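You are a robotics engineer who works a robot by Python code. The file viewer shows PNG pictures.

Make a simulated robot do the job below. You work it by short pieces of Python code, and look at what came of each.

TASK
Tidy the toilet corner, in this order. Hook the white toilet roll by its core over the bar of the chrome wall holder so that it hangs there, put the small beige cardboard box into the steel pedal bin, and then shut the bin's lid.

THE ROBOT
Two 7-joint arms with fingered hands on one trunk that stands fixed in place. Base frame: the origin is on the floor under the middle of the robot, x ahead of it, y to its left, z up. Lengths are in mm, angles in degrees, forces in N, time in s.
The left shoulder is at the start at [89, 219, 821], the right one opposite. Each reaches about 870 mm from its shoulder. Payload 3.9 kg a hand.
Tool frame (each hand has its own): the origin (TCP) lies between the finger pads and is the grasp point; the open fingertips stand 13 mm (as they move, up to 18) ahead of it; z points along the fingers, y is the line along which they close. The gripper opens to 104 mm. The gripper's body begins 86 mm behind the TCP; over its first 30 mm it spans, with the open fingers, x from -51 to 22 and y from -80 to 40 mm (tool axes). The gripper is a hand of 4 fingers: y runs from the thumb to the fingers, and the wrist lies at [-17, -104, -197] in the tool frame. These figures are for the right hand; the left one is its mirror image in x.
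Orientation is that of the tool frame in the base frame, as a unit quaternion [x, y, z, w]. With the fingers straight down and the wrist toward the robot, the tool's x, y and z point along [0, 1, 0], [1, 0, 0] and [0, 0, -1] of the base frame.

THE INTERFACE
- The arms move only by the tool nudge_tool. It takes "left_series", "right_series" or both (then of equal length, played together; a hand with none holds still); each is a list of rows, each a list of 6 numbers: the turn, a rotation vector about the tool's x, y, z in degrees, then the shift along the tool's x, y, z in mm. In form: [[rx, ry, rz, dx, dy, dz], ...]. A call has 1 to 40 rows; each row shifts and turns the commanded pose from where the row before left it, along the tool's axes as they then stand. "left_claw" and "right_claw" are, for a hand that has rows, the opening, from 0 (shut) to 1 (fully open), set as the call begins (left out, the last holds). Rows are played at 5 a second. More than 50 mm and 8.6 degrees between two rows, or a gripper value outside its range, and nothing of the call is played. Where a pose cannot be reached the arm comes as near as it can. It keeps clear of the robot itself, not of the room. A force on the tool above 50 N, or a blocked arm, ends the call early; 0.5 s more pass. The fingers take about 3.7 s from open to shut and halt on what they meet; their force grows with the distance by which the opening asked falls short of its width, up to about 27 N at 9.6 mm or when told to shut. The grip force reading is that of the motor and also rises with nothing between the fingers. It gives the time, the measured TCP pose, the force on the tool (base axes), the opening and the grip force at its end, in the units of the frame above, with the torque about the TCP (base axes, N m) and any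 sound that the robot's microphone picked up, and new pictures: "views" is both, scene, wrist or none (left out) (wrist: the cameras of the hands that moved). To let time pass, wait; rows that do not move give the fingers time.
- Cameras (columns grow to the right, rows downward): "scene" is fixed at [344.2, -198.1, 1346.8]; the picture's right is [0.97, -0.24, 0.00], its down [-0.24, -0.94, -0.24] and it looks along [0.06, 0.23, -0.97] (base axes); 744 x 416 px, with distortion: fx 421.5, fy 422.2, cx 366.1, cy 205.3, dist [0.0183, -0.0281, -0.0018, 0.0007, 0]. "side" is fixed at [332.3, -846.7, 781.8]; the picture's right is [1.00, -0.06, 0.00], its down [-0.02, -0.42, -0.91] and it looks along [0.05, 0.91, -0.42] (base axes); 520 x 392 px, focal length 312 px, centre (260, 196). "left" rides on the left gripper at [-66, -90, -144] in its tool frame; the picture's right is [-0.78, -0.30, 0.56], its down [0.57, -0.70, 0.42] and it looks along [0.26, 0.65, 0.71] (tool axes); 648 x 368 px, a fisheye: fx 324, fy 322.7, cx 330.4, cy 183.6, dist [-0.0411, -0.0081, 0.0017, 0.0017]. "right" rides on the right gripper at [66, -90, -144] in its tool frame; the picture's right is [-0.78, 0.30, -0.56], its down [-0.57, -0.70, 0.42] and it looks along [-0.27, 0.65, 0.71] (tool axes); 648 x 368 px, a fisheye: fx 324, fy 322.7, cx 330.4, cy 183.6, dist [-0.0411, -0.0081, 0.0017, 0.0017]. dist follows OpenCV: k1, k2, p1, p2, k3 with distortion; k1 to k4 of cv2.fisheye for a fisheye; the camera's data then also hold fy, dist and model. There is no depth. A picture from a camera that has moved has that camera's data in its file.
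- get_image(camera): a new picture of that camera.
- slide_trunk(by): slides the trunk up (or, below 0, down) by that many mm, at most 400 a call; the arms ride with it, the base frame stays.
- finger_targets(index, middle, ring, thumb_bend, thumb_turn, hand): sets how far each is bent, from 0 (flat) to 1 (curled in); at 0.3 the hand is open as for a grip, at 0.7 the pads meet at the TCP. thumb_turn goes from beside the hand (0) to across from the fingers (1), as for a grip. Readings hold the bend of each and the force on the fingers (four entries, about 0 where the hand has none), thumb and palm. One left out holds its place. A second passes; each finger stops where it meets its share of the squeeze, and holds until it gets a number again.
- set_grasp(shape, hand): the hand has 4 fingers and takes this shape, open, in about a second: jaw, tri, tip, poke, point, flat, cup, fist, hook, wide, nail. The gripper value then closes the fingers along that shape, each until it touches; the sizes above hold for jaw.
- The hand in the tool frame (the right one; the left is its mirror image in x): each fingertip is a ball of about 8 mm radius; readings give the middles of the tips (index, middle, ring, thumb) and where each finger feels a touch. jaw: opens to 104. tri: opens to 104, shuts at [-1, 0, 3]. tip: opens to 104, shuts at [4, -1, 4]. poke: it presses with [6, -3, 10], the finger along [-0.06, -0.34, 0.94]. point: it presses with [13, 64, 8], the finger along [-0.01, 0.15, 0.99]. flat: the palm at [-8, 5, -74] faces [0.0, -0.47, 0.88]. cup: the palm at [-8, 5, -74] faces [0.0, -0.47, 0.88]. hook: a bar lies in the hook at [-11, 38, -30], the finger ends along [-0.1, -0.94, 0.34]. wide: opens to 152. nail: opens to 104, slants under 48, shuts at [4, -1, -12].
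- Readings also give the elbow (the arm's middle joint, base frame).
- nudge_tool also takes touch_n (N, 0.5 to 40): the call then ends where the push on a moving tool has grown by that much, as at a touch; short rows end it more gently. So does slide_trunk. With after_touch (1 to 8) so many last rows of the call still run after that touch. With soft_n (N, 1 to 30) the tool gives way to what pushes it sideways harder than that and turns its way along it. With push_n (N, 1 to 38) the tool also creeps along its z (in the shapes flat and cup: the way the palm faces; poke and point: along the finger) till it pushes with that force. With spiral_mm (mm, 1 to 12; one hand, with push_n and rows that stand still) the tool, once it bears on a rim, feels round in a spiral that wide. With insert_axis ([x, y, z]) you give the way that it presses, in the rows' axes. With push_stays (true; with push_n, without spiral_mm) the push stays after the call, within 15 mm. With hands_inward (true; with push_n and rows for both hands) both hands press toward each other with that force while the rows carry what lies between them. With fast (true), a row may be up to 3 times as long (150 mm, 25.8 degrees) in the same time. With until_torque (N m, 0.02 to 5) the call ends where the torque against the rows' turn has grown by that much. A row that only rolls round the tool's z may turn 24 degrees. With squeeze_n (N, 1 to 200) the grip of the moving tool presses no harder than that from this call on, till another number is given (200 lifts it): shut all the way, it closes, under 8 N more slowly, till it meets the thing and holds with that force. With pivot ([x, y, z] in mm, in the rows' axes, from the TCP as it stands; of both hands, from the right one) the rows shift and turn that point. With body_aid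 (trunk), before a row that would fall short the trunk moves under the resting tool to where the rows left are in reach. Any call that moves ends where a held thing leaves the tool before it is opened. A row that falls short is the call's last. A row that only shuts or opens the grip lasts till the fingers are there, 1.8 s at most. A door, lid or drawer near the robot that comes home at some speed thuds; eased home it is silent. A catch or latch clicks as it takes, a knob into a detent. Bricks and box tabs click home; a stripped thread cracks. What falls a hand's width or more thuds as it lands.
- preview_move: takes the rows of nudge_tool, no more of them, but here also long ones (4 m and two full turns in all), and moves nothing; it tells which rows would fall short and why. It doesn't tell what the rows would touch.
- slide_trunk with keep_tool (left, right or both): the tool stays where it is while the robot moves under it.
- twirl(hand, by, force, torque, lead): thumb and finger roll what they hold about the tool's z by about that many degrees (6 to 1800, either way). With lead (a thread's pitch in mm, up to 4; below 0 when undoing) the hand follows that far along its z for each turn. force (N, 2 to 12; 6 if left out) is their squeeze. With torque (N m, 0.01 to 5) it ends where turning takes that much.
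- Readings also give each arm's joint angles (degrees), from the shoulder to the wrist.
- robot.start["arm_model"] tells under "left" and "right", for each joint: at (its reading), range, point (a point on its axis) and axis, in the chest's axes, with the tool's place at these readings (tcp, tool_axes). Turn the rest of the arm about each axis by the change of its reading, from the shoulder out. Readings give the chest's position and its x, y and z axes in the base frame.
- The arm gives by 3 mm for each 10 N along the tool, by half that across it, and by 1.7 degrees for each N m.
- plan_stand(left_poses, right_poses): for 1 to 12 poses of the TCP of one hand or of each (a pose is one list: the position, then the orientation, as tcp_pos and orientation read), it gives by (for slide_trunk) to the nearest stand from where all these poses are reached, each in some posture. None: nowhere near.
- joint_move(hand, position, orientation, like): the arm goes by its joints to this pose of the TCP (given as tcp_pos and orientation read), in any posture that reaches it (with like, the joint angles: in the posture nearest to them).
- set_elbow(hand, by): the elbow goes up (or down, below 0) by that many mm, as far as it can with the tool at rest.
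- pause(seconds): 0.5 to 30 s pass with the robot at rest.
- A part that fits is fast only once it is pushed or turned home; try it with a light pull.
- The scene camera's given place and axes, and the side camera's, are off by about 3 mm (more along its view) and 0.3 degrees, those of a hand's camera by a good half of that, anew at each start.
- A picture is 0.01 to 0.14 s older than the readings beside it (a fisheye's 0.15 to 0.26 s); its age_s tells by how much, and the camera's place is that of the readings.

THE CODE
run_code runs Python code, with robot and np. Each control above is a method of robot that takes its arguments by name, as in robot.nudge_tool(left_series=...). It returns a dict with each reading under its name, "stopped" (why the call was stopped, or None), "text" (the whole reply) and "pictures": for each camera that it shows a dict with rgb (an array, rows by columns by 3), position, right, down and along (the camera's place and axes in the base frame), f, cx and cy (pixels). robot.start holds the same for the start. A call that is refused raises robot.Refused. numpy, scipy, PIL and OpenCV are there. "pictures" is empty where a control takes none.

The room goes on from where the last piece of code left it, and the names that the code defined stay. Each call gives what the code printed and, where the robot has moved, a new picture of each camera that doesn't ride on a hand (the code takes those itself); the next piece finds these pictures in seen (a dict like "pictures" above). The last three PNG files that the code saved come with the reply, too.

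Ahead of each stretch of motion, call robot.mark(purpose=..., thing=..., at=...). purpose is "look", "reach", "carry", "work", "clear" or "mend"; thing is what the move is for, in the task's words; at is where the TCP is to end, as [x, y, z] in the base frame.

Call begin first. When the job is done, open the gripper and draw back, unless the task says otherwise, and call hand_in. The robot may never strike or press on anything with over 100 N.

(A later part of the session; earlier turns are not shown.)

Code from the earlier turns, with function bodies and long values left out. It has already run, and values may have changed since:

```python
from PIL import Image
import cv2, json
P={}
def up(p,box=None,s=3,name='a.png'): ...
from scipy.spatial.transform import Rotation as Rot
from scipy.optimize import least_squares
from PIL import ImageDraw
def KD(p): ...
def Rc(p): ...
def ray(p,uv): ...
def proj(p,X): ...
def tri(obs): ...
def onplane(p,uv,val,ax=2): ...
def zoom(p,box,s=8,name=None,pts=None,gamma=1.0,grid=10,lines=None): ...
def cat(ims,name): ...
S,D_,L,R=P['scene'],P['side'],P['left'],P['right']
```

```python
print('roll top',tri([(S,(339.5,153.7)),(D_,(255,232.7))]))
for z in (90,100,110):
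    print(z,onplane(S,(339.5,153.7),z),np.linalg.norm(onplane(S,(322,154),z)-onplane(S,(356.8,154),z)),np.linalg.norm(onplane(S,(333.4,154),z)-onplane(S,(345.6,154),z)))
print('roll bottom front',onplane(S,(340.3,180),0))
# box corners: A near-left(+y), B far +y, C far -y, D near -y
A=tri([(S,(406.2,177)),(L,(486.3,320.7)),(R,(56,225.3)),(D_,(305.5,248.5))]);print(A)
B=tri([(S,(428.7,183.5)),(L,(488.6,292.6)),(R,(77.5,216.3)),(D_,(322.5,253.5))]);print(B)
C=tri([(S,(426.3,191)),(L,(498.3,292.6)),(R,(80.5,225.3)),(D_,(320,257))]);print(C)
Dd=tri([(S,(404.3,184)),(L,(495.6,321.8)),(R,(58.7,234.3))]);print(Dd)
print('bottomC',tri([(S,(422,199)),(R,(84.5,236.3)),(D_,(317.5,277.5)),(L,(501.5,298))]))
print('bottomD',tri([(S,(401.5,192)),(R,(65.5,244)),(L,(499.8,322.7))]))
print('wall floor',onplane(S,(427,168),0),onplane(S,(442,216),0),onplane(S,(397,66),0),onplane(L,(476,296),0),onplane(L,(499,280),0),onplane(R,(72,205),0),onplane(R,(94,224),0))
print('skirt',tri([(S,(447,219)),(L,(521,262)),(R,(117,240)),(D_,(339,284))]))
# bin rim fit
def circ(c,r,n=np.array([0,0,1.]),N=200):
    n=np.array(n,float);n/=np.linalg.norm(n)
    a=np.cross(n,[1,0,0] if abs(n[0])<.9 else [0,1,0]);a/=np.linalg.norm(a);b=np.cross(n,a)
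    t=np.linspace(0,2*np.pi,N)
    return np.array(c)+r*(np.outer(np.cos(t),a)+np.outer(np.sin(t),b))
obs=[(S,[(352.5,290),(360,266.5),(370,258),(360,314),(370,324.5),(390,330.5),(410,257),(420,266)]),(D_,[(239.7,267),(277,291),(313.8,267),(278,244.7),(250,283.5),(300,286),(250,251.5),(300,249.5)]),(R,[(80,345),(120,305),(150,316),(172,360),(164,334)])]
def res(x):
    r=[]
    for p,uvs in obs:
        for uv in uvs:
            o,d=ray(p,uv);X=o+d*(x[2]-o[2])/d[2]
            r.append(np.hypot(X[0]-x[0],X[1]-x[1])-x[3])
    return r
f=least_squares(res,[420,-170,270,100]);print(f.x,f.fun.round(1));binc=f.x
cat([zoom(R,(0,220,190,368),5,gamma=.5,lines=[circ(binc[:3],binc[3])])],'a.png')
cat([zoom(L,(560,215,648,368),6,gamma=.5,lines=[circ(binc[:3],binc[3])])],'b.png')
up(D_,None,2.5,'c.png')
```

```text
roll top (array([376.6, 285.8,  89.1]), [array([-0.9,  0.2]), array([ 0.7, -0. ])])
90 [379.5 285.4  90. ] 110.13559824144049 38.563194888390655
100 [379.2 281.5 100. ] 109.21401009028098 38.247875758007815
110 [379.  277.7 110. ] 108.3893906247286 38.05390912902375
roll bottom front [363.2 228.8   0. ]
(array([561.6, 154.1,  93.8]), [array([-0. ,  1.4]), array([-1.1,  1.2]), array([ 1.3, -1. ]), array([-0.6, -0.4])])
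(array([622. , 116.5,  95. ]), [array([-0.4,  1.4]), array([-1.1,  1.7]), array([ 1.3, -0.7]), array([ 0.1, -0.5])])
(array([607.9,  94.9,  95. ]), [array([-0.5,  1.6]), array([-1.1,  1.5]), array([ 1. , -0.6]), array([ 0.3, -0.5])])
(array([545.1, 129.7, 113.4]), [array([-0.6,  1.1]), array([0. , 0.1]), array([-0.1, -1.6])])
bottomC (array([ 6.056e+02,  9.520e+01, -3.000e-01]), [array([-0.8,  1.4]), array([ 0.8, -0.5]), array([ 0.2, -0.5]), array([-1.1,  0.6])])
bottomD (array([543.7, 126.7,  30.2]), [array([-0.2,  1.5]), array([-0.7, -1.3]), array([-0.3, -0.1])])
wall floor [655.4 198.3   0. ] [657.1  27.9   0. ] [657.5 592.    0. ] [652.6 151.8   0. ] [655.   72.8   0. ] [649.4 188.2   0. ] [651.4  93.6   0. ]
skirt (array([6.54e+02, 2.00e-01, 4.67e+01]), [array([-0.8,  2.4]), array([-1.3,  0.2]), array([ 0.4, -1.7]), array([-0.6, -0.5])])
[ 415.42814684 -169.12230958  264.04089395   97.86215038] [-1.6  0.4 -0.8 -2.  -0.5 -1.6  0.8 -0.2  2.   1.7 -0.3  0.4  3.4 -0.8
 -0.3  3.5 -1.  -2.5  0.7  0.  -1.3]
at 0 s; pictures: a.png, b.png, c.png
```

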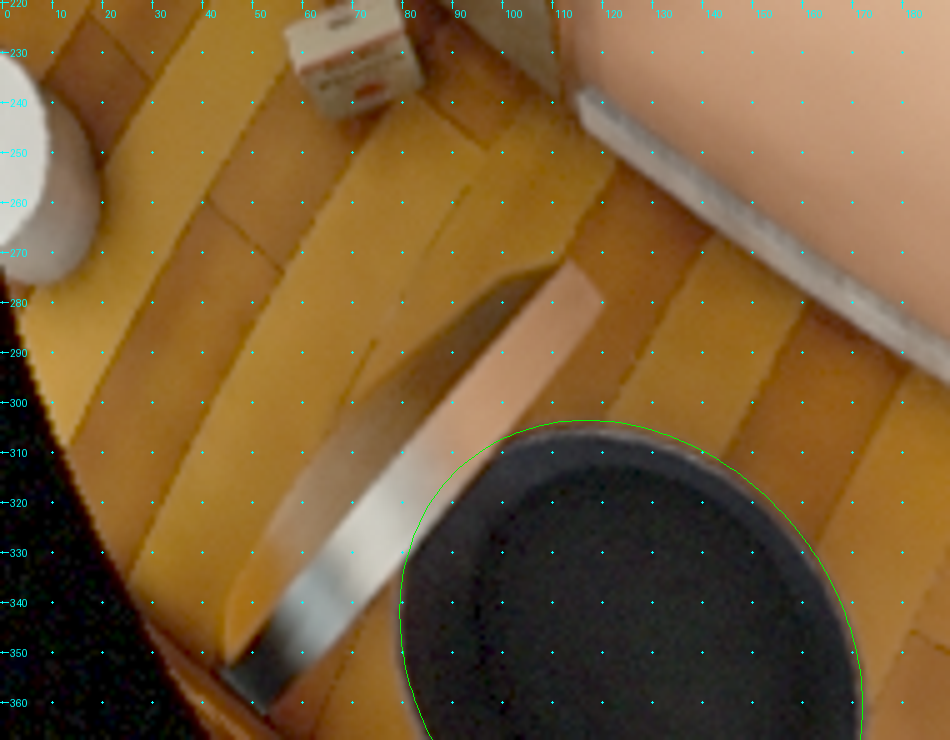

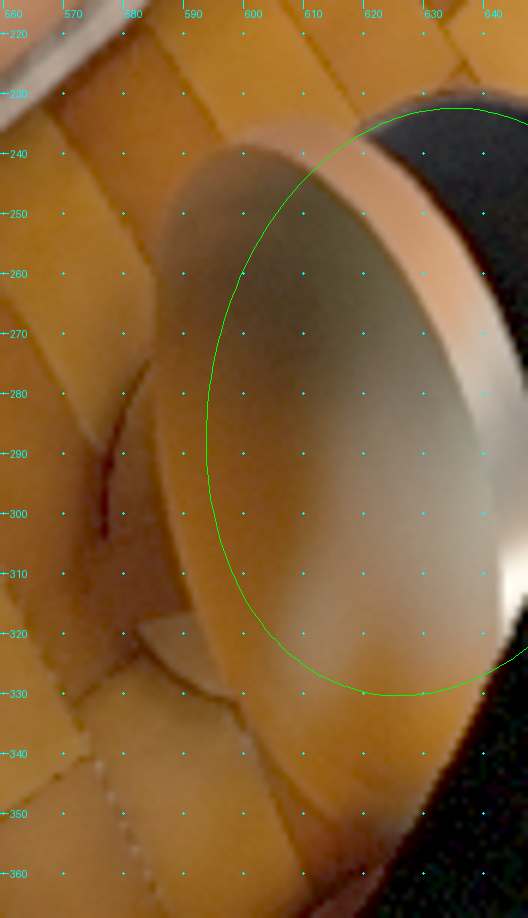

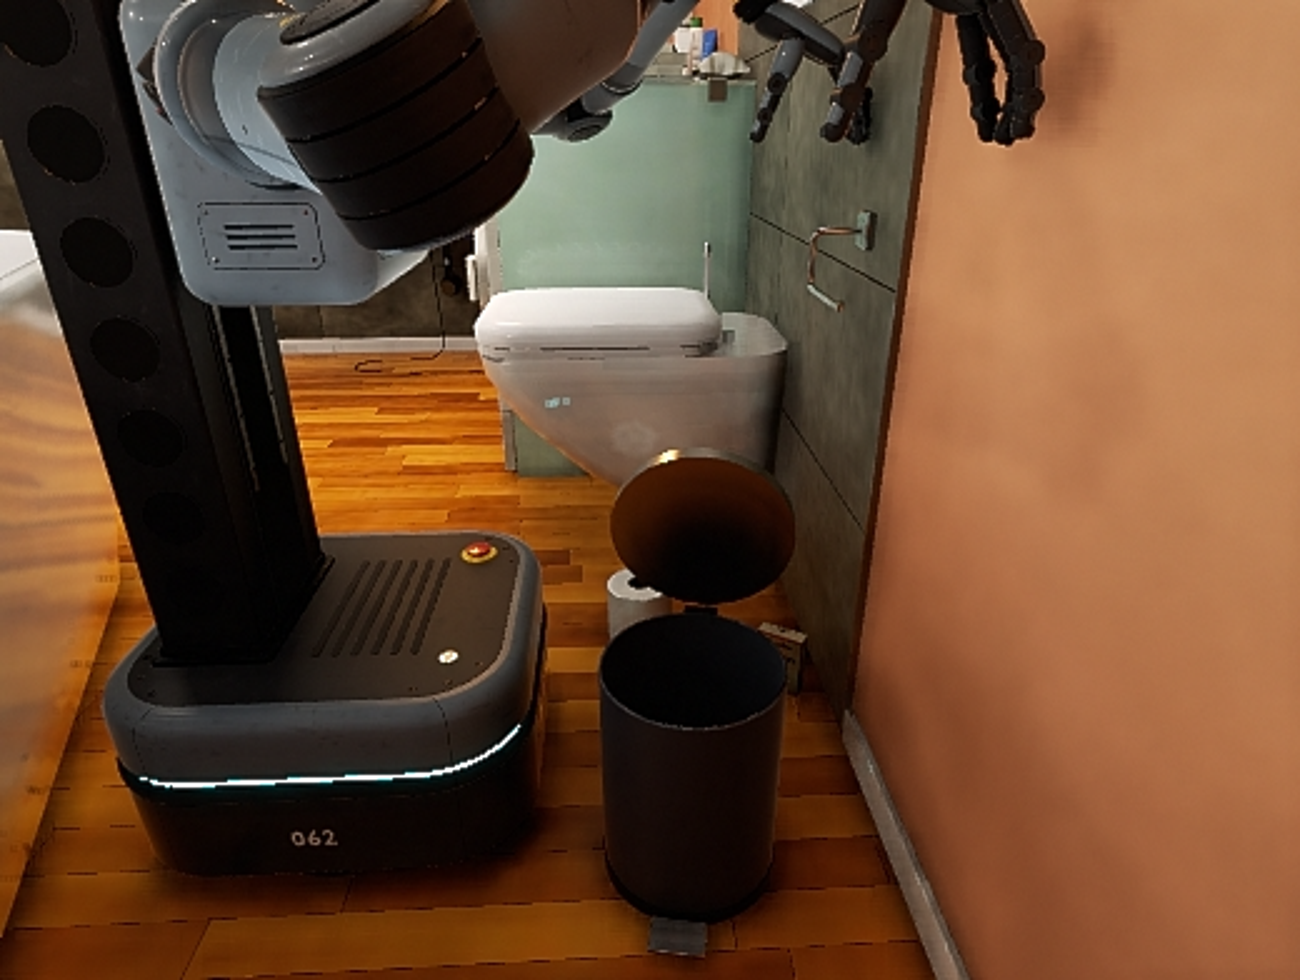

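```python
cams={'S':S,'D':D_,'L':L,'R':R}
pts={
'tip':{'S':(468.6,162.3),'D':(335.7,121),'L':(531.3,198),'R':(73,137.3)},
'bend':{'S':(466.5,160.8),'D':(334.5,123),'L':(527.5,205.5),'R':(68.7,137.8)},
'root':{'S':(446.2,98.5),'D':(323.6,113.8),'L':(423,277),'R':(17.5,82)},
'ptr':{'S':(493,86),'L':(400,181),'R':(59.5,19.5),'D':(347,84.5)},
'ptl':{'S':(486.3,68),'L':(368,204),'R':(47,9)},
'A':{'S':(406.2,177),'L':(486.3,320.7),'R':(56,225.3),'D':(305.5,248.5)},
'B':{'S':(428.7,183.5),'L':(488.6,292.6),'R':(77.5,216.3),'D':(322.5,253.5)},
'C':{'S':(426.3,191),'L':(498.3,292.6),'R':(80.5,225.3),'D':(320,257)},
'Dd':{'S':(404.3,184),'L':(495.6,321.8),'R':(58.7,234.3)},
'bC':{'S':(422,199),'R':(84.5,236.3),'D':(317.5,277.5),'L':(501.5,298)},
'sk':{'S':(447,219),'L':(521,262),'R':(117,240),'D':(339,284)}}
def adj(p,d):
    q=dict(p); Rm=Rot.from_rotvec(np.radians(d[3:])).as_matrix()
    q['position']=np.array(p['position'])+Rc(p).T@d[:3]
    M=Rm@Rc(p); q['right'],q['down'],q['along']=M
    return q
names=list(pts);cn=list(cams)
X0=np.array([tri([(cams[c],uv) for c,uv in pts[n].items()])[0] for n in names])
def res(x):
    r=[];cc={}
    for i,c in enumerate(cn):
        d=x[6*i:6*i+6];cc[c]=adj(cams[c],d);k=1 if c in 'SD' else .6
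        r+=list(d/np.array([2,2,4,.2,.2,.2])/k)
    X=x[24:].reshape(-1,3)
    for n,Xi in zip(names,X):
        for c,uv in pts[n].items(): r+=list((proj(cc[c],Xi)[0]-uv)/.5)
    r.append(X[names.index('bC')][2]/1.);r.append((X[1][2]-X[2][2])/1.)
    r+=[X[5][2]-X[6][2],X[6][2]-X[7][2],X[7][2]-X[8][2]]
    return r
f=least_squares(res,np.r_[np.zeros(24),X0.ravel()])
np.set_printoptions(suppress=True,precision=2,linewidth=150)
print(f.x[:24].reshape(4,6));print(dict(zip(names,f.x[24:].reshape(-1,3).round(1))));print(np.sqrt(np.mean(f.fun[24:]**2)))
CAL=dict(zip(['scene','side','left','right'],f.x[:24].reshape(4,6)))
S,D_,L,R=[adj(P[c],CAL[c]) for c in ['scene','side','left','right']]
print('roll top',tri([(S,(339.5,153.7)),(D_,(255,232.7))]),onplane(S,(340.3,180),0))
print('wall floor',onplane(S,(427,168),0),onplane(S,(442,216),0),onplane(S,(397,66),0),onplane(L,(476,296),0),onplane(L,(499,280),0),onplane(R,(72,205),0),onplane(R,(94,224),0))
obs=[(S,obs[0][1]),(D_,obs[1][1]),(R,obs[2][1])]
def res2(x):
    r=[]
    for p,uvs in obs:
        for uv in uvs:
            o,d=ray(p,uv);X=o+d*(x[2]-o[2])/d[2]
            r.append(np.hypot(X[0]-x[0],X[1]-x[1])-x[3])
    return r
f=least_squares(res2,[420,-170,270,100]);print(f.x,f.fun.round(1));binc=f.x
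# lid: inner face circle, outer face circle
inn=[(D_,[(243.8,210),(317.6,211),(282,241),(280,182.5),(255,230),(305,233),(255,190.5),(305,189.5)]),(S,[(347.5,252.3),(436.5,248),(390,253)]),(R,[(119.5,280),(52,363),(85,326)]),(L,[(620,237.5),(635,252),(645,271)])]
out=[(S,[(347.2,245),(436,240.3),(390,243.5)]),(R,[(113,271.5),(43.5,353),(78,310)]),(L,[(600,238.5),(586,260),(590,310),(600,335),(620,252),(635,277),(643,310)]),(D_,[(280,178.8)])]
def lidgeo(x):
    az,el=np.radians(x[3:5]); n=np.array([np.cos(el)*np.cos(az),np.cos(el)*np.sin(az),np.sin(el)])
    return circ(x[:3],x[5],n,1500),circ(x[:3]+n*x[6],x[5],n,1500),n
def res3(x):
    a,b,n=lidgeo(x);r=[]
    for C_,ob in((a,inn),(b,out)):
        for p,uvs in ob:
            q=proj(p,C_)
            for uv in uvs:r.append(np.min(np.linalg.norm(q-uv,axis=1)))
    return r
f=least_squares(res3,[432,-80,370,78,8,100,18],diff_step=1e-3);print(f.x,f.fun.round(1));lidx=f.x
a,b,n=lidgeo(lidx);print(n,a[a[:,2].argmax()],a[a[:,2].argmin()])
rim=circ(binc[:3],binc[3])
cat([zoom(S,(335,220,470,350),5,gamma=.5,lines=[a,b,rim]),zoom(D_,(225,170,350,300),5,gamma=.5,lines=[a,b,rim])],'a.png')
cat([zoom(R,(0,220,190,368),4,gamma=.5,lines=[a,b,rim]),zoom(L,(560,215,648,368),4,gamma=.5,lines=[a,b,rim])],'b.png')
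cat([zoom(D_,(235,215,295,265),16,gamma=.7)],'c.png')
print('pedal',tri([(S,(379.3,340.5)),(D_,(258.7,379.5))]),onplane(D_,(281.7,381.5),25))
```

```text
[[-0.29  0.21 -1.69  0.21  0.07 -0.15]
 [ 0.39 -0.8  -0.05 -0.08 -0.   -0.14]
 [ 0.12  1.3   2.4   0.11  0.06 -0.02]
 [ 1.09 -0.12  0.86 -0.08 -0.12 -0.06]]
{'tip': array([589.4,   5.9, 612.5]), 'bend': array([587.7,  12.6, 606.8]), 'root': array([588.2, 142.9, 607.5]), 'ptr': array([642.2, 103.8, 695.6]), 'ptl': array([642.9, 139. , 694.1]), 'A': array([561.2, 152.7,  95.9]), 'B': array([621.9, 115.5,  96. ]), 'C': array([607.9,  93.9,  96. ]), 'Dd': array([546.9, 132.7,  95.9]), 'bC': array([605.5,  94.5,   0.1]), 'sk': array([653.5,  -0.5,  46.7])}
0.6496053043689551
roll top (array([375.1, 278.4,  96.7]), [array([-0.5,  0.1]), array([ 0.4, -0. ])]) [360.2 224.2   0. ]
wall floor [652.2 192.8   0. ] [653.6  22.5   0. ] [654.9 585.6   0. ] [651.8 154.6   0. ] [654.3  75.8  -0. ] [653. 187.   0.] [655.   92.3   0. ]
[ 414.3  -173.15  269.31   98.06] [ 0.1  1.2 -0.7 -0.3  0.7 -1.3 -1.5 -3.   0.5  0.8 -0.7 -0.1  1.9 -1.4 -1.3  3.  -1.4  1.6  3.6 -1.7 -0.2]
[430.52 -88.23 380.23  78.82  10.58 101.66  19.4 ] [0.2 0.  0.6 0.4 0.5 1.3 1.1 0.9 0.2 0.3 0.1 0.3 0.2 0.2 0.1 0.4 0.4 0.6 0.7 0.1 0.5 0.3 0.9 0.4 1.4 0.5 0.7 0.8 0.4 0.4 0.7]
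[0.19 0.96 0.18] [ 426.97 -106.55  480.16] [434.28 -69.94 280.3 ]
pedal (array([ 357.2, -302.2,    0.8]), [array([ 0.3, -0.1]), array([-0.3,  0. ])]) [ 415.3 -327.8   25. ]
at 0 s; pictures: a.png, b.png, c.png
```

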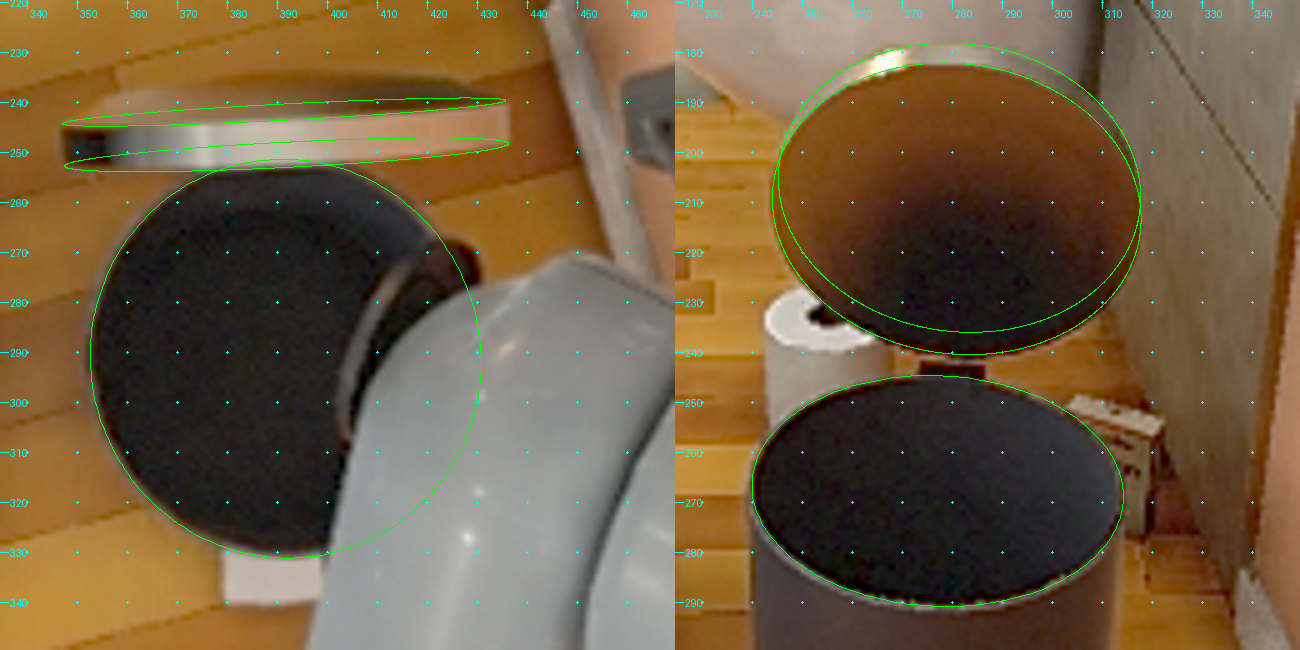

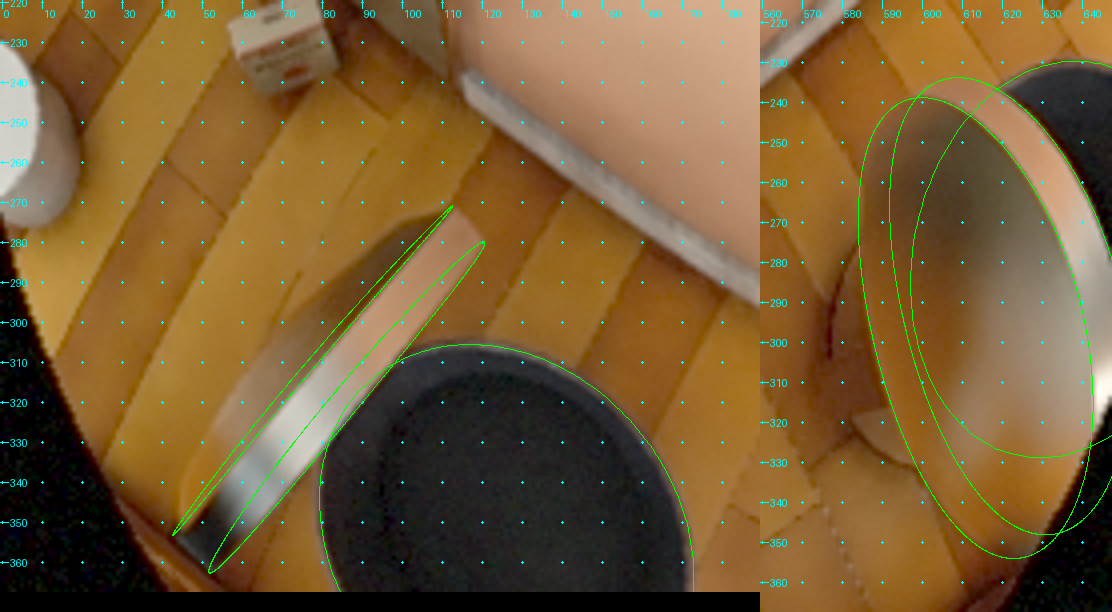

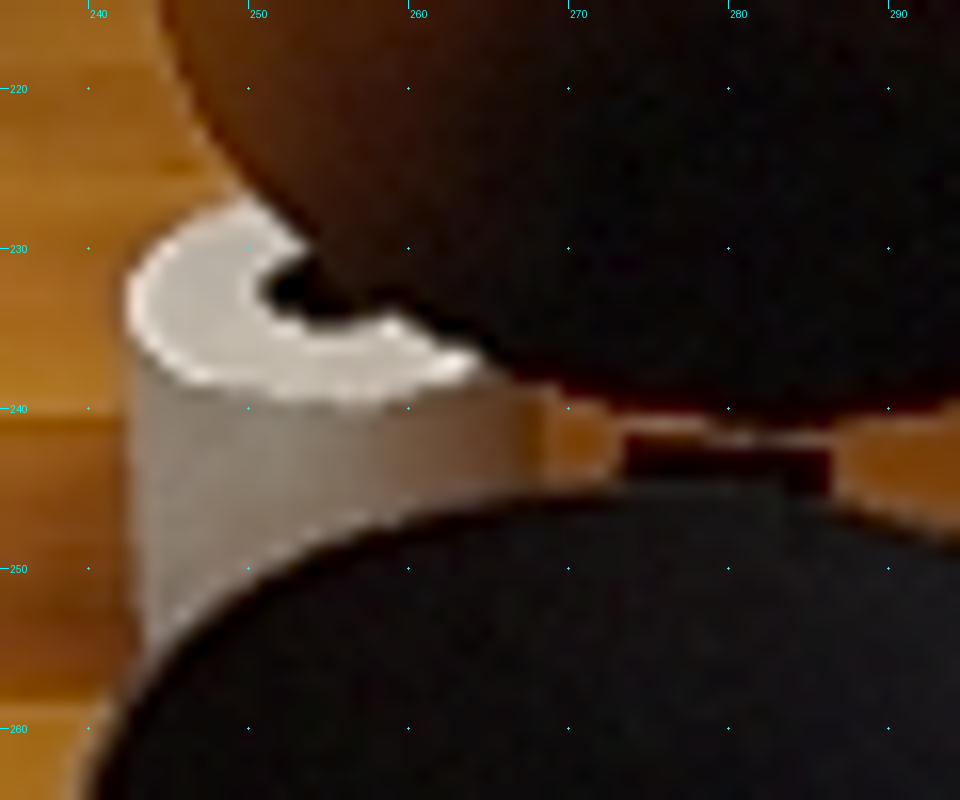

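```python
AM=robot.start['arm_model']
def fk(h,q,cz=809.1):
    m=AM[h];T=np.eye(4);pp=[];ax=[];Ts=[]
    for i in range(7):
        a=np.array(m['axis'][i]);a=a/np.linalg.norm(a);p=np.array(m['point'][i])
        pp.append(T[:3,:3]@p+T[:3,3]);ax.append(T[:3,:3]@a)
        t=np.radians(q[i]-m['at'][i]);K=np.array([[0,-a[2],a[1]],[a[2],0,-a[0]],[-a[1],a[0],0]])
        Rm=np.eye(3)+np.sin(t)*K+(1-np.cos(t))*K@K
        Ti=np.eye(4);Ti[:3,:3]=Rm;Ti[:3,3]=p-Rm@p;T=T@Ti
    off=np.array([0,0,cz])
    return T[:3,:3]@np.array(m['tcp'])+T[:3,3]+off,T[:3,:3]@np.array(m['tool_axes']).T,np.array(pp)+off,np.array(ax)
for h in('left','right'):
    p,Rm,pp,ax=fk(h,AM[h]['at']);print(p,Rm,pp,(pp-p)@Rm)
print('estop',tri([(S,(266,207)),(D_,(191.5,219.5))]))
for z in (150,190,220): print(z,[onplane(S,uv,z) for uv in [(262,180),(296,195),(305,215),(323,300),(208,190)]])
for z in (350,400,430,460): print('toilet',z,[onplane(S,uv,z) for uv in [(193,20),(215,58),(270,62),(340,42)]],[onplane(D_,uv,z) for uv in [(190,131),(205,137),(285,137),(312,141)]])
l=fk('left',AM['left']['at'])[2];r=fk('right',AM['right']['at'])[2]
zoom(S,(0,0,744,416),2,'a.png',gamma=.6,grid=50,lines=[l,r],pts=np.r_[l,r])
zoom(D_,(0,0,520,260),3,'b.png',gamma=.6,grid=50,lines=[l,r],pts=np.r_[l,r])
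```

```text
[571.3 143.6 780.8] [[-0.  1.  0.]
 [ 1.  0. -0.]
 [-0.  0. -1.]] [[ 69.9 153.6 809.2]
 [ 88.9 219.3 821.4]
 [143.8 286.4 818.6]
 [293.5 425.8 823.3]
 [353.4 339.6 865.3]
 [466.8 160.5 977.3]
 [499.9 160.5 933.4]] [[  10.58 -501.39  -28.41]
 [  76.25 -482.31  -40.66]
 [ 143.28 -427.33  -37.91]
 [ 282.5  -277.46  -42.73]
 [ 196.19 -217.66  -84.66]
 [  16.87 -104.48 -196.51]
 [  16.86  -71.38 -152.61]]
[ 557.8 -236.2  785.6] [[-0.  1. -0.]
 [ 1.  0. -0.]
 [-0. -0. -1.]] [[  69.9 -153.5  809.2]
 [  85.6 -220.9  816.2]
 [ 126.5 -296.3  803.6]
 [ 246.  -461.7  788.1]
 [ 317.  -393.4  843.6]
 [ 453.3 -253.   982.2]
 [ 486.4 -253.   938.3]] [[  83.13 -487.83  -23.58]
 [  15.72 -472.19  -30.56]
 [ -59.72 -431.36  -17.94]
 [-225.22 -312.     -2.4 ]
 [-157.   -240.95  -57.93]
 [ -16.76 -104.53 -196.58]
 [ -16.78  -71.43 -152.69]]
estop (array([147. , 120.3, 254.7]), [array([-0.2,  0.1]), array([0.1, 0. ])])
150 [array([133.2, 234.5, 150. ]), array([221.3, 164.6, 150. ]), array([234. ,  99.3, 150. ]), array([ 230.8, -148.6,  150. ]), array([-26.9, 243.5, 150. ])]
190 [array([140.2, 220.1, 190. ]), array([225.4, 152.5, 190. ]), array([237.7,  89.4, 190. ]), array([ 234.6, -150.3,  190. ]), array([-14.5, 228.7, 190. ])]
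220 [array([145.5, 209.2, 220. ]), array([228.4, 143.4, 220. ]), array([240.4,  81.9, 220. ]), array([ 237.4, -151.5,  220. ]), array([ -5.3, 217.7, 220. ])]
toilet 350 [array([ 73.5, 653.4, 350. ]), array([112.3, 524.3, 350. ]), array([251.4, 476.7, 350. ]), array([445., 489., 350.])] [array([  11.5, 1071.3,  350. ]), array([118.6, 914.5, 350. ]), array([570.9, 884.9, 350. ]), array([704.8, 787.9, 350. ])]
toilet 400 [array([ 87. , 610.7, 400. ]), array([123.9, 488.1, 400. ]), array([256.1, 442.9, 400. ]), array([439.9, 454.5, 400. ])] [array([ 48.6, 849.6, 400. ]), array([143.4, 710.9, 400. ]), array([543.4, 684.8, 400. ]), array([661.8, 599. , 400. ])]
toilet 430 [array([ 95.1, 585.1, 430. ]), array([130.8, 466.4, 430. ]), array([258.8, 422.6, 430. ]), array([436.9, 433.9, 430. ])] [array([ 70.9, 716.6, 430. ]), array([158.2, 588.8, 430. ]), array([526.9, 564.7, 430. ]), array([636. , 485.7, 430. ])]
toilet 460 [array([103.3, 559.5, 460. ]), array([137.8, 444.6, 460. ]), array([261.6, 402.3, 460. ]), array([433.8, 413.2, 460. ])] [array([ 93.2, 583.6, 460. ]), array([173.1, 466.6, 460. ]), array([510.3, 444.6, 460. ]), array([610.2, 372.3, 460. ])]
at 0 s; pictures: a.png, b.png
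```

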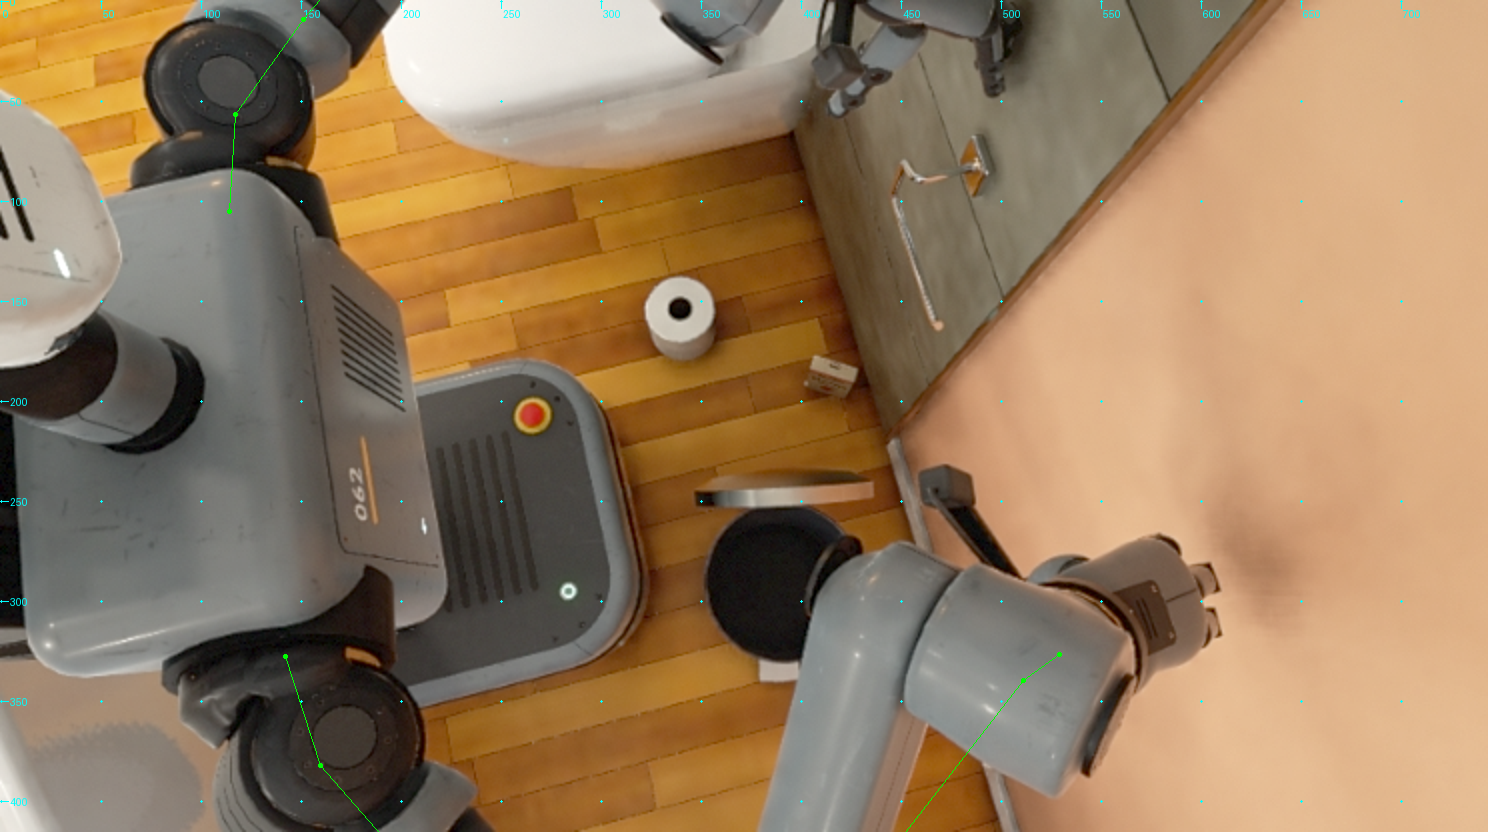

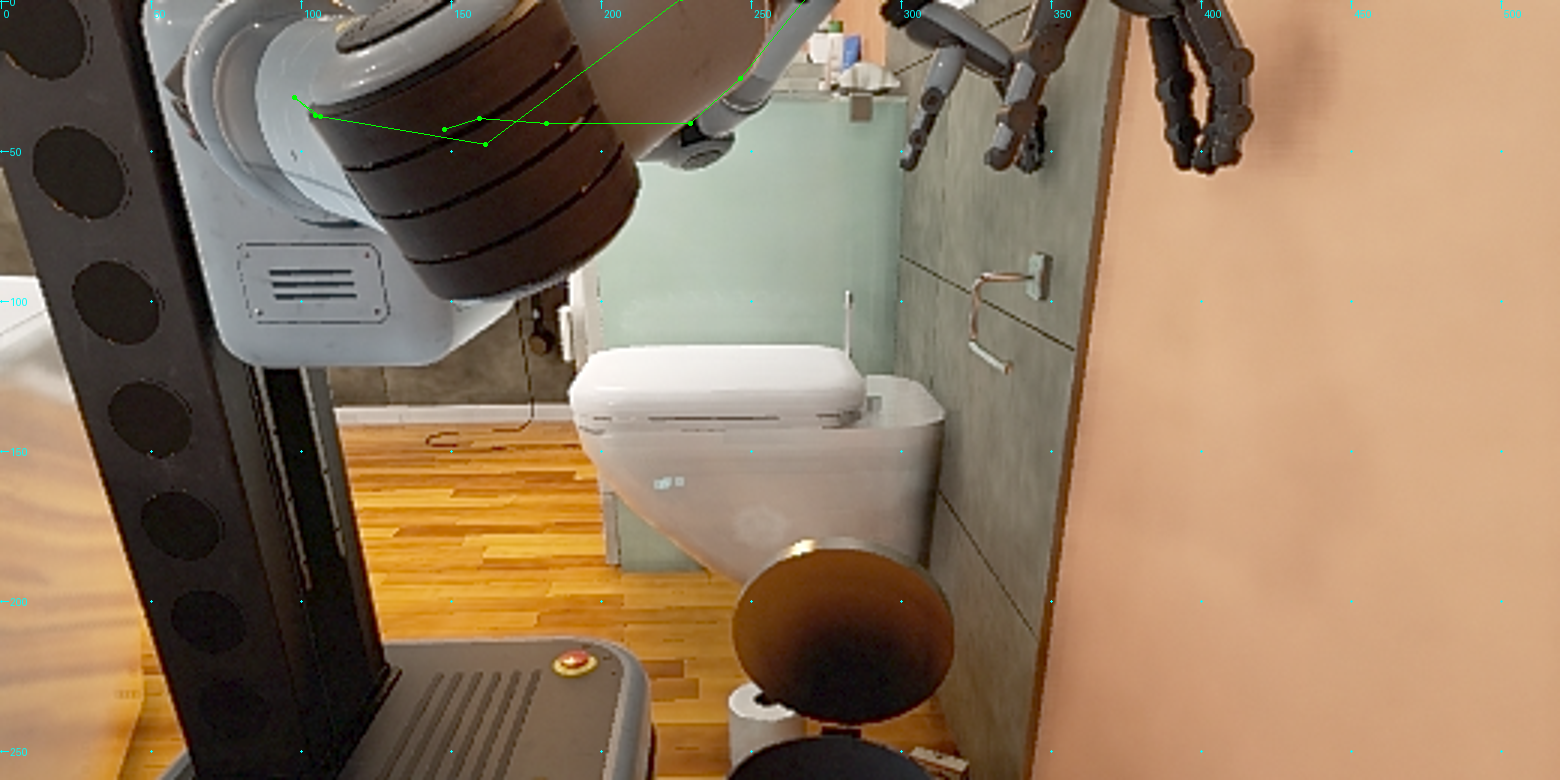

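```python
from scipy.spatial.transform import Slerp
def unit(v): v=np.array(v,float);return v/np.linalg.norm(v)
def Ryz(y,z):
    z=unit(z);y=np.array(y,float);y=unit(y-z*(y@z));return np.c_[np.cross(y,z),y,z]
sd=lambda a:np.sin(np.radians(a));cd=lambda a:np.cos(np.radians(a))
def Rpick(psi,beta): return Ryz([-sd(psi),cd(psi),0],[sd(beta)*cd(psi),sd(beta)*sd(psi),-cd(beta)])
def Rhang(al,beta): return Ryz([sd(al),0,-cd(al)],[sd(beta)*cd(al),-cd(beta),sd(beta)*sd(al)])
def rows_from(poses):
    rows=[]
    for (p0,R0),(p1,R1) in zip(poses[:-1],poses[1:]):
        rows.append([float(v) for v in np.r_[Rot.from_matrix(R0.T@R1).as_rotvec(degrees=True),R0.T@(np.array(p1)-p0)]])
    return rows
st=robot.start
def pose(st,h): return np.array(st[h+'_tcp_pos'],float),Rot.from_quat(st[h+'_orientation']).as_matrix()
p0,R0=pose(st,'left')
r=robot.preview_move(left_series=rows_from([(p0,R0),(np.array([400,280,500.]),Rpick(-50,40)),(np.array([350,300,250.]),Rpick(-40,50))]))
print({k:v for k,v in r.items()})
q=lambda Rm:list(Rot.from_matrix(Rm).as_quat())
print(robot.plan_stand(left_poses=[[375,278,70]+q(Rpick(-40,50))]))
print(robot.plan_stand(left_poses=[[375,278,70]+q(Rpick(-40,50)),[588,-40,610]+q(Rhang(20,50)),[588,90,600]+q(Rhang(20,50))]))
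```

```text
{'stopped': None, 'text': "left hand would fall short: row 1, 2 (row 1: the arm would meet the robot's body; short by 145.0 mm and 23.0 degrees; another posture of the arm reaches the last pose; with body_aid the robot looks for a place from which the rows are in reach)\nleft fingertips at the last pose, as now bent (base frame): [[394.0, 338.0, 258.0], [384.0, 347.0, 239.0], [369.0, 359.0, 224.0], [310.0, 252.0, 250.0]]", 'left hand would fall short': "row 1, 2 (row 1: the arm would meet the robot's body; short by 145.0 mm and 23.0 degrees; another posture of the arm reaches the last pose; with body_aid the robot looks for a place from which the rows are in reach)", 'left fingertips at the last pose, as now bent (base frame)': [[394.0, 338.0, 258.0], [384.0, 347.0, 239.0], [369.0, 359.0, 224.0], [310.0, 252.0, 250.0]], 'pictures': {}}
{'stopped': None, 'text': 'by: -100.0', 'by': -100.0, 'pictures': {}}
{'stopped': None, 'text': 'by: -100.0', 'by': -100.0, 'pictures': {}}
at 0 s; pictures: scene, side
```

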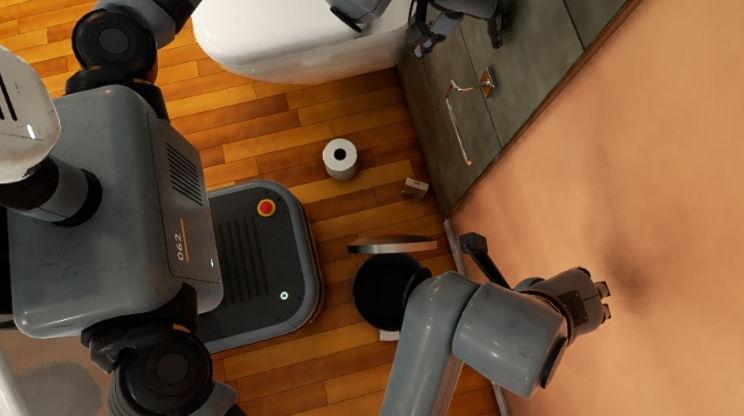

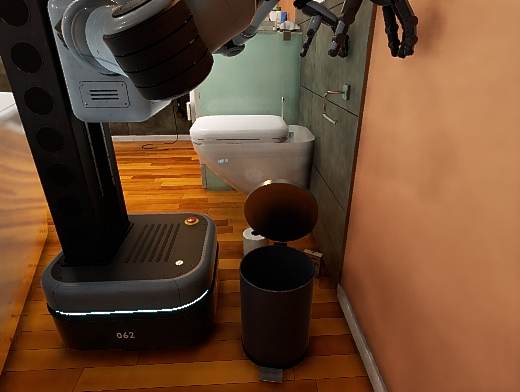

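```python
def seg(a,b,r0,r1=None,n=None):
    a=np.array(a,float);b=np.array(b,float);r1=r0 if r1 is None else r1
    n=n or max(2,int(np.linalg.norm(b-a)/(0.7*min(r0,r1)))+1)
    t=np.linspace(0,1,n)[:,None];return np.c_[a+(b-a)*t,r0+(r1-r0)*t]
def handsph(h,op=104):
    w=op/2+8;zt=3 if op<=110 else 3-(op-110)/42*16
    o={}
    o['hand']=np.r_[seg([-17,-104,-197],[-17,-55,-131],42,42),seg([-2,-45,-120],[0,15,-85],24,22),seg([-30,-45,-120],[-28,15,-85],24,22)]
    F=[]
    for x in(12,-11,-35):
        F+=[seg([x,25,-78],[x,22+w*.72,-42],13,11),seg([x,22+w*.72,-42],[x,w,zt],11,8)]
    o['fingers']=np.vstack(F)
    o['thumb']=np.r_[seg([0,-30,-95],[0,-22-w*.6,-50],20,14),seg([0,-22-w*.6,-50],[0,-w,zt],13,8)]
    o['cam']=np.r_[[[68,-96,-151,24]],seg([66,-90,-144],[10,-80,-160],10)]
    if h=='left':
        for k in o:o[k]=o[k]*[-1,1,1,1]
    return o
def armsph(h,qq,cz,op=104):
    p,Rm,pp,ax=fk(h,qq,cz)
    fe=pp[4]+ax[4]*((pp[5]-pp[4])@ax[4]); wd=unit(pp[5]-fe)
    ue=pp[2]+ax[2]*((pp[3]-pp[2])@ax[2])
    o={'upper':seg(pp[2],pp[2]+(ue-pp[2])*.8,55),'elbow':seg(pp[3]-ax[3]*25,pp[3]+ax[3]*25,62),'fore':seg(pp[4],fe,54,42),'wrist':seg(fe,pp[5]+wd*8,46,52)}
    for k,v in handsph(h,op).items(): o[k]=np.c_[v[:,:3]@Rm.T+p,v[:,3]]
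    return o
def dbox(X,lo,hi,r=0):
    lo=np.array(lo)+r;hi=np.array(hi)-r
    d=np.maximum(lo-X,X-hi);return np.linalg.norm(np.maximum(d,0),axis=1)+np.minimum(d.max(1),0)-r
def dseg(X,a,b):
    a=np.array(a,float);b=np.array(b,float);t=np.clip((X-a)@(b-a)/((b-a)@(b-a)),0,1);return np.linalg.norm(X-a-np.outer(t,b-a),axis=1)
def dcyl(X,c,n,r0,r1,h0,h1):
    v=X-c;hh=v@n;rr=np.linalg.norm(v-np.outer(hh,n),axis=1)
    d=np.c_[np.maximum(r0-rr,rr-r1),np.maximum(h0-hh,hh-h1)];return np.linalg.norm(np.maximum(d,0),axis=1)+np.minimum(d.max(1),0)
HOLD=[[589,6,613],[588,13,607],[588,143,607],[588,143,670],[590,123,675],[645,121,675]]
lidn=lidgeo(lidx)[2];Z=np.array([0,0,1.])
def room(X,cz):
    return {'wall':653-X[:,0],'floor':X[:,2],'toilet':dbox(X,[90,420,100],[700,800,490],40),'base':dbox(X,[-260,-207,-50],[242,207,240],40),'estop':np.linalg.norm(X-[147,120,245],axis=1)-28,
    'holder':np.min([dseg(X,a,b) for a,b in zip(HOLD[:-1],HOLD[1:])],0)-5,
    'lid':np.minimum(dcyl(X,lidx[:3],lidn,-999,102,0,20),dcyl(X,lidx[:3],lidn,-999,75,0,32)),'bin':dcyl(X,np.r_[binc[:2],0],Z,94,99,0,270),
    'trunk':dbox(X,[-100,-150,cz-170],[135,150,cz+90],25)}
def clear(h,qq,cz,op=104,n=3,skip=()):
    out=[]
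    for k,v in armsph(h,qq,cz,op).items():
        for kk,d in room(v[:,:3],cz).items():
            if (k,kk)==('upper','trunk') or kk in skip: continue
            out.append((int(round((d-v[:,3]).min())),k,kk))
    return sorted(out)[:n]
def ik(h,q0,p,Rm,cz,it=40,elbow=None):
    qq=np.array(q0,float);rg=np.array(AM[h]['range'])
    for i in range(it):
        pc,Rcur,pp,ax=fk(h,qq,cz)
        e=np.r_[(p-pc)/300,Rot.from_matrix(Rm@Rcur.T).as_rotvec()]
        if np.linalg.norm(e)<5e-4:break
        J=np.r_[np.cross(ax,pc-pp).T/300,ax.T]
        W=np.ones(7)
        for k in range(3):
            Jw=J*W;dq=W*(Jw.T@np.linalg.solve(Jw@Jw.T+1e-3*np.eye(6),e))
            bad=((qq<=rg[:,0]+1.01)&(dq<0))|((qq>=rg[:,1]-1.01)&(dq>0))
            if not bad.any():break
            W[bad]=0
        dq=np.degrees(dq);dq*=min(1,15/max(1e-9,abs(dq).max()))
        qq=np.clip(qq+dq,rg[:,0]+1,rg[:,1]-1)
    return qq,np.linalg.norm(e)*300
def drawarm(p,h,qq,cz,s=2,op=104):
    im=zoom(p,(0,0,p['rgb'].shape[1],p['rgb'].shape[0]),s,gamma=.6,grid=0);d=ImageDraw.Draw(im)
    for k,v in armsph(h,qq,cz,op).items():
        for c in v:
            if (c[:3]-p['position'])@p['along']<c[3]+20:continue
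            u=proj(p,circ(c[:3],c[3],c[:3]-p['position'],24))
            if abs(u).max()<1500:d.line([tuple((x+.5)*s) for x in u],fill=(0,255,0))
    return im
drawarm(S,'right',AM['right']['at'],809.1).save('a.png');drawarm(D_,'right',AM['right']['at'],809.1,2.5).save('b.png');drawarm(L,'left',AM['left']['at'],809.1).save('c.png')
rng=np.random.default_rng(0)
def sols(h,p,Rm,cz,N=30,op=104,skip=()):
    rg=np.array(AM[h]['range']);o=[]
    for i in range(N):
        qq,e=ik(h,rng.uniform(rg[:,0],rg[:,1]),np.array(p,float),Rm,cz,60)
        if e<1:o.append((qq,fk(h,qq,cz)[2][3],clear(h,qq,cz,op,skip=skip)))
    return o
for nm,p,Rm,cz in[('pick',[375,278,70],Rpick(-40,50),680),('hang0',[588,-40,607],Rhang(20,50),750),('hang1',[588,88,595],Rhang(20,50),750)]:
    print(nm)
    for s in sorted(sols('left',p,Rm,cz,40,130),key=lambda s:s[0][2]):print(s[0].round(),s[1].round(),s[2])
```

```text
, 'base')]
[ -22.   36.  -30.   72. -115.  -25. -140.] [-18. 379. 450.] [(6, 'fore', 'toilet'), (17, 'wrist', 'toilet'), (36, 'wrist', 'base')]
[ -29.   23.   -8.   78. -163.  -11. -110.] [-52. 325. 435.] [(11, 'wrist', 'toilet'), (15, 'fore', 'toilet'), (35, 'wrist', 'base')]
[ -29.   23.   -8.   78. -163.  -11. -110.] [-52. 325. 435.] [(11, 'wrist', 'toilet'), (15, 'fore', 'toilet'), (35, 'wrist', 'base')]
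[-30.  19.  -3.  85. 161.  -5. -79.] [-61. 305. 432.] [(22, 'wrist', 'toilet'), (26, 'fore', 'toilet'), (36, 'wrist', 'base')]
[-28. -10.  12.  73. -52.  20. 102.] [-36. 172. 413.] [(-24, 'fore', 'base'), (-1, 'wrist', 'base'), (37, 'elbow', 'trunk')]
[-30. -10.  13.  93.  73. -18. -19.] [-48. 175. 417.] [(34, 'elbow', 'trunk'), (35, 'fore', 'base'), (38, 'fingers', 'floor')]
[-27. -12.  15.  72. -57.  21. 104.] [-31. 165. 413.] [(-26, 'fore', 'base'), (1, 'wrist', 'base'), (36, 'elbow', 'trunk')]
[-26. -14.  18.  72. -62.  23. 107.] [-26. 158. 412.] [(-28, 'fore', 'base'), (2, 'wrist', 'base'), (35, 'elbow', 'trunk')]
[-26. -20.  25.  93.  70. -28. -27.] [-19. 134. 417.] [(29, 'elbow', 'trunk'), (29, 'fore', 'base'), (38, 'fingers', 'floor')]
[-24. -18.  26.  71. -71.  28. 110.] [-13. 141. 413.] [(-32, 'fore', 'base'), (5, 'wrist', 'base'), (28, 'fore', 'estop')]
[-22. -21.  32.  71. -77.  31. 112.] [ -3. 131. 414.] [(-34, 'fore', 'base'), (6, 'wrist', 'base'), (22, 'fore', 'estop')]
[ 49. -22. 139.  88.  34. -76. -68.] [248. 112. 471.] [(30, 'wrist', 'toilet'), (34, 'fore', 'toilet'), (37, 'wrist', 'base')]
[ 50. -20. 143.  88.  31. -77. -70.] [256. 120. 474.] [(29, 'wrist', 'toilet'), (33, 'fore', 'toilet'), (37, 'wrist', 'base')]
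[ 51. -19. 144.  88.  31. -78. -71.] [259. 124. 475.] [(28, 'wrist', 'toilet'), (32, 'fore', 'toilet'), (37, 'wrist', 'base')]
[ 51. -18. 145.  88.  30. -78. -71.] [262. 126. 476.] [(28, 'wrist', 'toilet'), (32, 'fore', 'toilet'), (37, 'wrist', 'base')]
hang0
[ 124.   37. -146.  117.  -23.  -48.  -29.] [329. 254. 936.] [(28, 'fingers', 'wall'), (40, 'fingers', 'holder'), (40, 'hand', 'holder')]
[ 124.   38. -145.  117.  -22.  -47.  -31.] [330. 259. 933.] [(28, 'fingers', 'wall'), (40, 'fingers', 'holder'), (40, 'hand', 'holder')]
[ 123.   39. -144.  117.  -22.  -47.  -32.] [331. 263. 930.] [(28, 'fingers', 'wall'), (40, 'fingers', 'holder'), (40, 'hand', 'holder')]
[ 114.   46. -136.  118.  -21.  -46.  -45.] [337. 306. 897.] [(28, 'fingers', 'wall'), (40, 'fingers', 'holder'), (40, 'hand', 'holder')]
[ 113.   47. -135.  118.  -21.  -46.  -46.] [337. 311. 893.] [(28, 'fingers', 'wall'), (40, 'fingers', 'holder'), (40, 'hand', 'holder')]
[ 111.   48. -133.  118.  -20.  -46.  -48.] [338. 317. 887.] [(28, 'fingers', 'wall'), (40, 'fingers', 'holder'), (40, 'hand', 'holder')]
[ 64.  56. -87. 121.  -9. -45. -99.] [308. 403. 708.] [(28, 'fingers', 'wall'), (40, 'fingers', 'holder'), (40, 'hand', 'holder')]
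[  55.   54.  -78.  121.   -7.  -46. -108.] [295. 403. 671.] [(28, 'fingers', 'wall'), (40, 'fingers', 'holder'), (40, 'hand', 'holder')]
[  72.   57.  -75.  120. -163.   44.   64.] [320. 395. 750.] [(28, 'fingers', 'wall'), (40, 'fingers', 'holder'), (40, 'hand', 'holder')]
[  72.   57.  -74.  120. -163.   44.   64.] [320. 395. 749.] [(28, 'fingers', 'wall'), (40, 'fingers', 'holder'), (40, 'hand', 'holder')]
[  50.   52.  -73.  121.   -6.  -46. -114.] [286. 401. 649.] [(28, 'fingers', 'wall'), (40, 'fingers', 'holder'), (40, 'hand', 'holder')]
[  68.   57.  -70.  119. -162.   45.   60.] [316. 399. 732.] [(28, 'fingers', 'wall'), (40, 'fingers', 'holder'), (40, 'hand', 'holder')]
[  47.   50.  -50.  118. -158.   46.   37.] [285. 399. 643.] [(28, 'fingers', 'wall'), (40, 'fingers', 'holder'), (40, 'hand', 'holder')]
[  20.   24.  -44.  121.   -0.  -53. -160.] [196. 312. 502.] [(28, 'fingers', 'wall'), (40, 'fingers', 'holder'), (40, 'hand', 'holder')]
[  36.   42.  -39.  117. -157.   48.   24.] [260. 383. 591.] [(28, 'fingers', 'wall'), (40, 'fingers', 'holder'), (40, 'hand', 'holder')]
[  34.   41.  -37.  117. -157.   49.   21.] [255. 379. 581.] [(28, 'fingers', 'wall'), (40, 'fingers', 'holder'), (40, 'hand', 'holder')]
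[  4. -10. -30. 119.  -2. -59. 161.] [115. 157. 470.] [(28, 'fingers', 'wall'), (40, 'fingers', 'holder'), (40, 'hand', 'holder')]
[  24.   29.  -27.  117. -156.   51.    4.] [219. 340. 526.] [(28, 'fingers', 'wall'), (35, 'elbow', 'toilet'), (40, 'fingers', 'holder')]
[ -0. -22. -27. 119.  -4. -60. 148.] [ 95. 102. 487.] [(23, 'elbow', 'trunk'), (28, 'fingers', 'wall'), (33, 'fore', 'trunk')]
[ -0. -22. -27. 119.  -4. -60. 148.] [ 95. 102. 487.] [(23, 'elbow', 'trunk'), (28, 'fingers', 'wall'), (33, 'fore', 'trunk')]
[ -0. -22. -27. 119.  -4. -60. 148.] [ 95. 102. 487.] [(23, 'elbow', 'trunk'), (28, 'fingers', 'wall'), (33, 'fore', 'trunk')]
[   7.   -4.  -12.  116. -160.   58.  -33.] [134. 197. 467.] [(28, 'fingers', 'wall'), (40, 'fingers', 'holder'), (40, 'hand', 'holder')]
[   5.   -8.  -11.  116. -161.   58.  -38.] [124. 175. 468.] [(28, 'fingers', 'wall'), (40, 'fingers', 'holder'), (40, 'hand', 'holder')]
hang1
[ 119.   64. -134.  130.  162.   40.  124.] [286. 375. 918.] [(28, 'fingers', 'wall'), (33, 'thumb', 'holder'), (47, 'hand', 'holder')]
[ 118.   65. -133.  130.  163.   40.  122.] [284. 380. 914.] [(28, 'fingers', 'wall'), (33, 'thumb', 'holder'), (47, 'hand', 'holder')]
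[ 118.   65. -133.  130.  163.   39.  122.] [284. 381. 914.] [(28, 'fingers', 'wall'), (33, 'thumb', 'holder'), (47, 'hand', 'holder')]
[ 52.  79. -81. 124. -24. -26. -89.] [219. 478. 736.] [(28, 'fingers', 'wall'), (33, 'thumb', 'holder'), (47, 'hand', 'holder')]
[ 50.  78. -78. 124. -22. -26. -91.] [217. 479. 730.] [(28, 'fingers', 'wall'), (33, 'thumb', 'holder'), (47, 'hand', 'holder')]
[ 47.  77. -75. 124. -20. -26. -95.] [213. 480. 722.] [(28, 'fingers', 'wall'), (33, 'thumb', 'holder'), (47, 'hand', 'holder')]
[  62.   80.  -71.  125. -163.   26.   62.] [231. 473. 771.] [(28, 'fingers', 'wall'), (33, 'thumb', 'holder'), (47, 'hand', 'holder')]
[  61.   80.  -70.  125. -162.   26.   61.] [230. 473. 768.] [(28, 'fingers', 'wall'), (33, 'thumb', 'holder'), (47, 'hand', 'holder')]
[  37.   74.  -65.  125.  -12.  -27. -107.] [201. 480. 692.] [(28, 'fingers', 'wall'), (33, 'thumb', 'holder'), (47, 'hand', 'holder')]
[  35.   73.  -63.  126.  -11.  -27. -110.] [199. 479. 685.] [(28, 'fingers', 'wall'), (33, 'thumb', 'holder'), (47, 'hand', 'holder')]
[  31.   71.  -57.  126.   -6.  -28. -118.] [192. 477. 667.] [(28, 'fingers', 'wall'), (33, 'thumb', 'holder'), (47, 'hand', 'holder')]
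[  34.   72.  -41.  121. -144.   27.   29.] [202. 478. 687.] [(28, 'fingers', 'wall'), (33, 'thumb', 'holder'), (47, 'hand', 'holder')]
[  28.   68.  -35.  120. -140.   28.   20.] [192. 474. 662.] [(28, 'fingers', 'wall'), (33, 'thumb', 'holder'), (47, 'hand', 'holder')]
[   8.   41.  -29.  129.   18.  -43. -170.] [135. 400. 528.] [(-3, 'elbow', 'toilet'), (28, 'fingers', 'wall'), (33, 'thumb', 'holder')]
[  20.   61.  -26.  119. -135.   31.    7.] [177. 462. 620.] [(28, 'fingers', 'wall'), (33, 'thumb', 'holder'), (46, 'elbow', 'toilet')]
[  3.  23. -22. 130.  22. -52. 171.] [114. 327. 482.] [(17, 'elbow', 'toilet'), (28, 'fingers', 'wall'), (33, 'thumb', 'holder')]
[  3.  23. -21. 130.  22. -52. 171.] [114. 326. 482.] [(18, 'elbow', 'toilet'), (28, 'fingers', 'wall'), (33, 'thumb', 'holder')]
[  13.   51.  -18.  118. -132.   36.   -6.] [159. 436. 572.] [(7, 'elbow', 'toilet'), (28, 'fingers', 'wall'), (33, 'thumb', 'holder')]
[  1.  13. -18. 130.  22. -57. 161.] [105. 277. 467.] [(28, 'fingers', 'wall'), (33, 'thumb', 'holder'), (47, 'hand', 'holder')]
[ -0. -12. -10. 129.  18. -68. 139.] [ 99. 156. 469.] [(28, 'fingers', 'wall'), (33, 'thumb', 'holder'), (44, 'elbow', 'trunk')]
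[  0. -18.  -8. 129.  17. -70. 135.] [ 99. 131. 476.] [(28, 'fingers', 'wall'), (33, 'thumb', 'holder'), (35, 'elbow', 'trunk')]
[   1.  -22.   14.  120. -148.   71.  -68.] [105. 121. 480.] [(28, 'fingers', 'wall'), (29, 'elbow', 'trunk'), (33, 'thumb', 'holder')]
at 0 s; pictures: a.png, b.png, c.png
```

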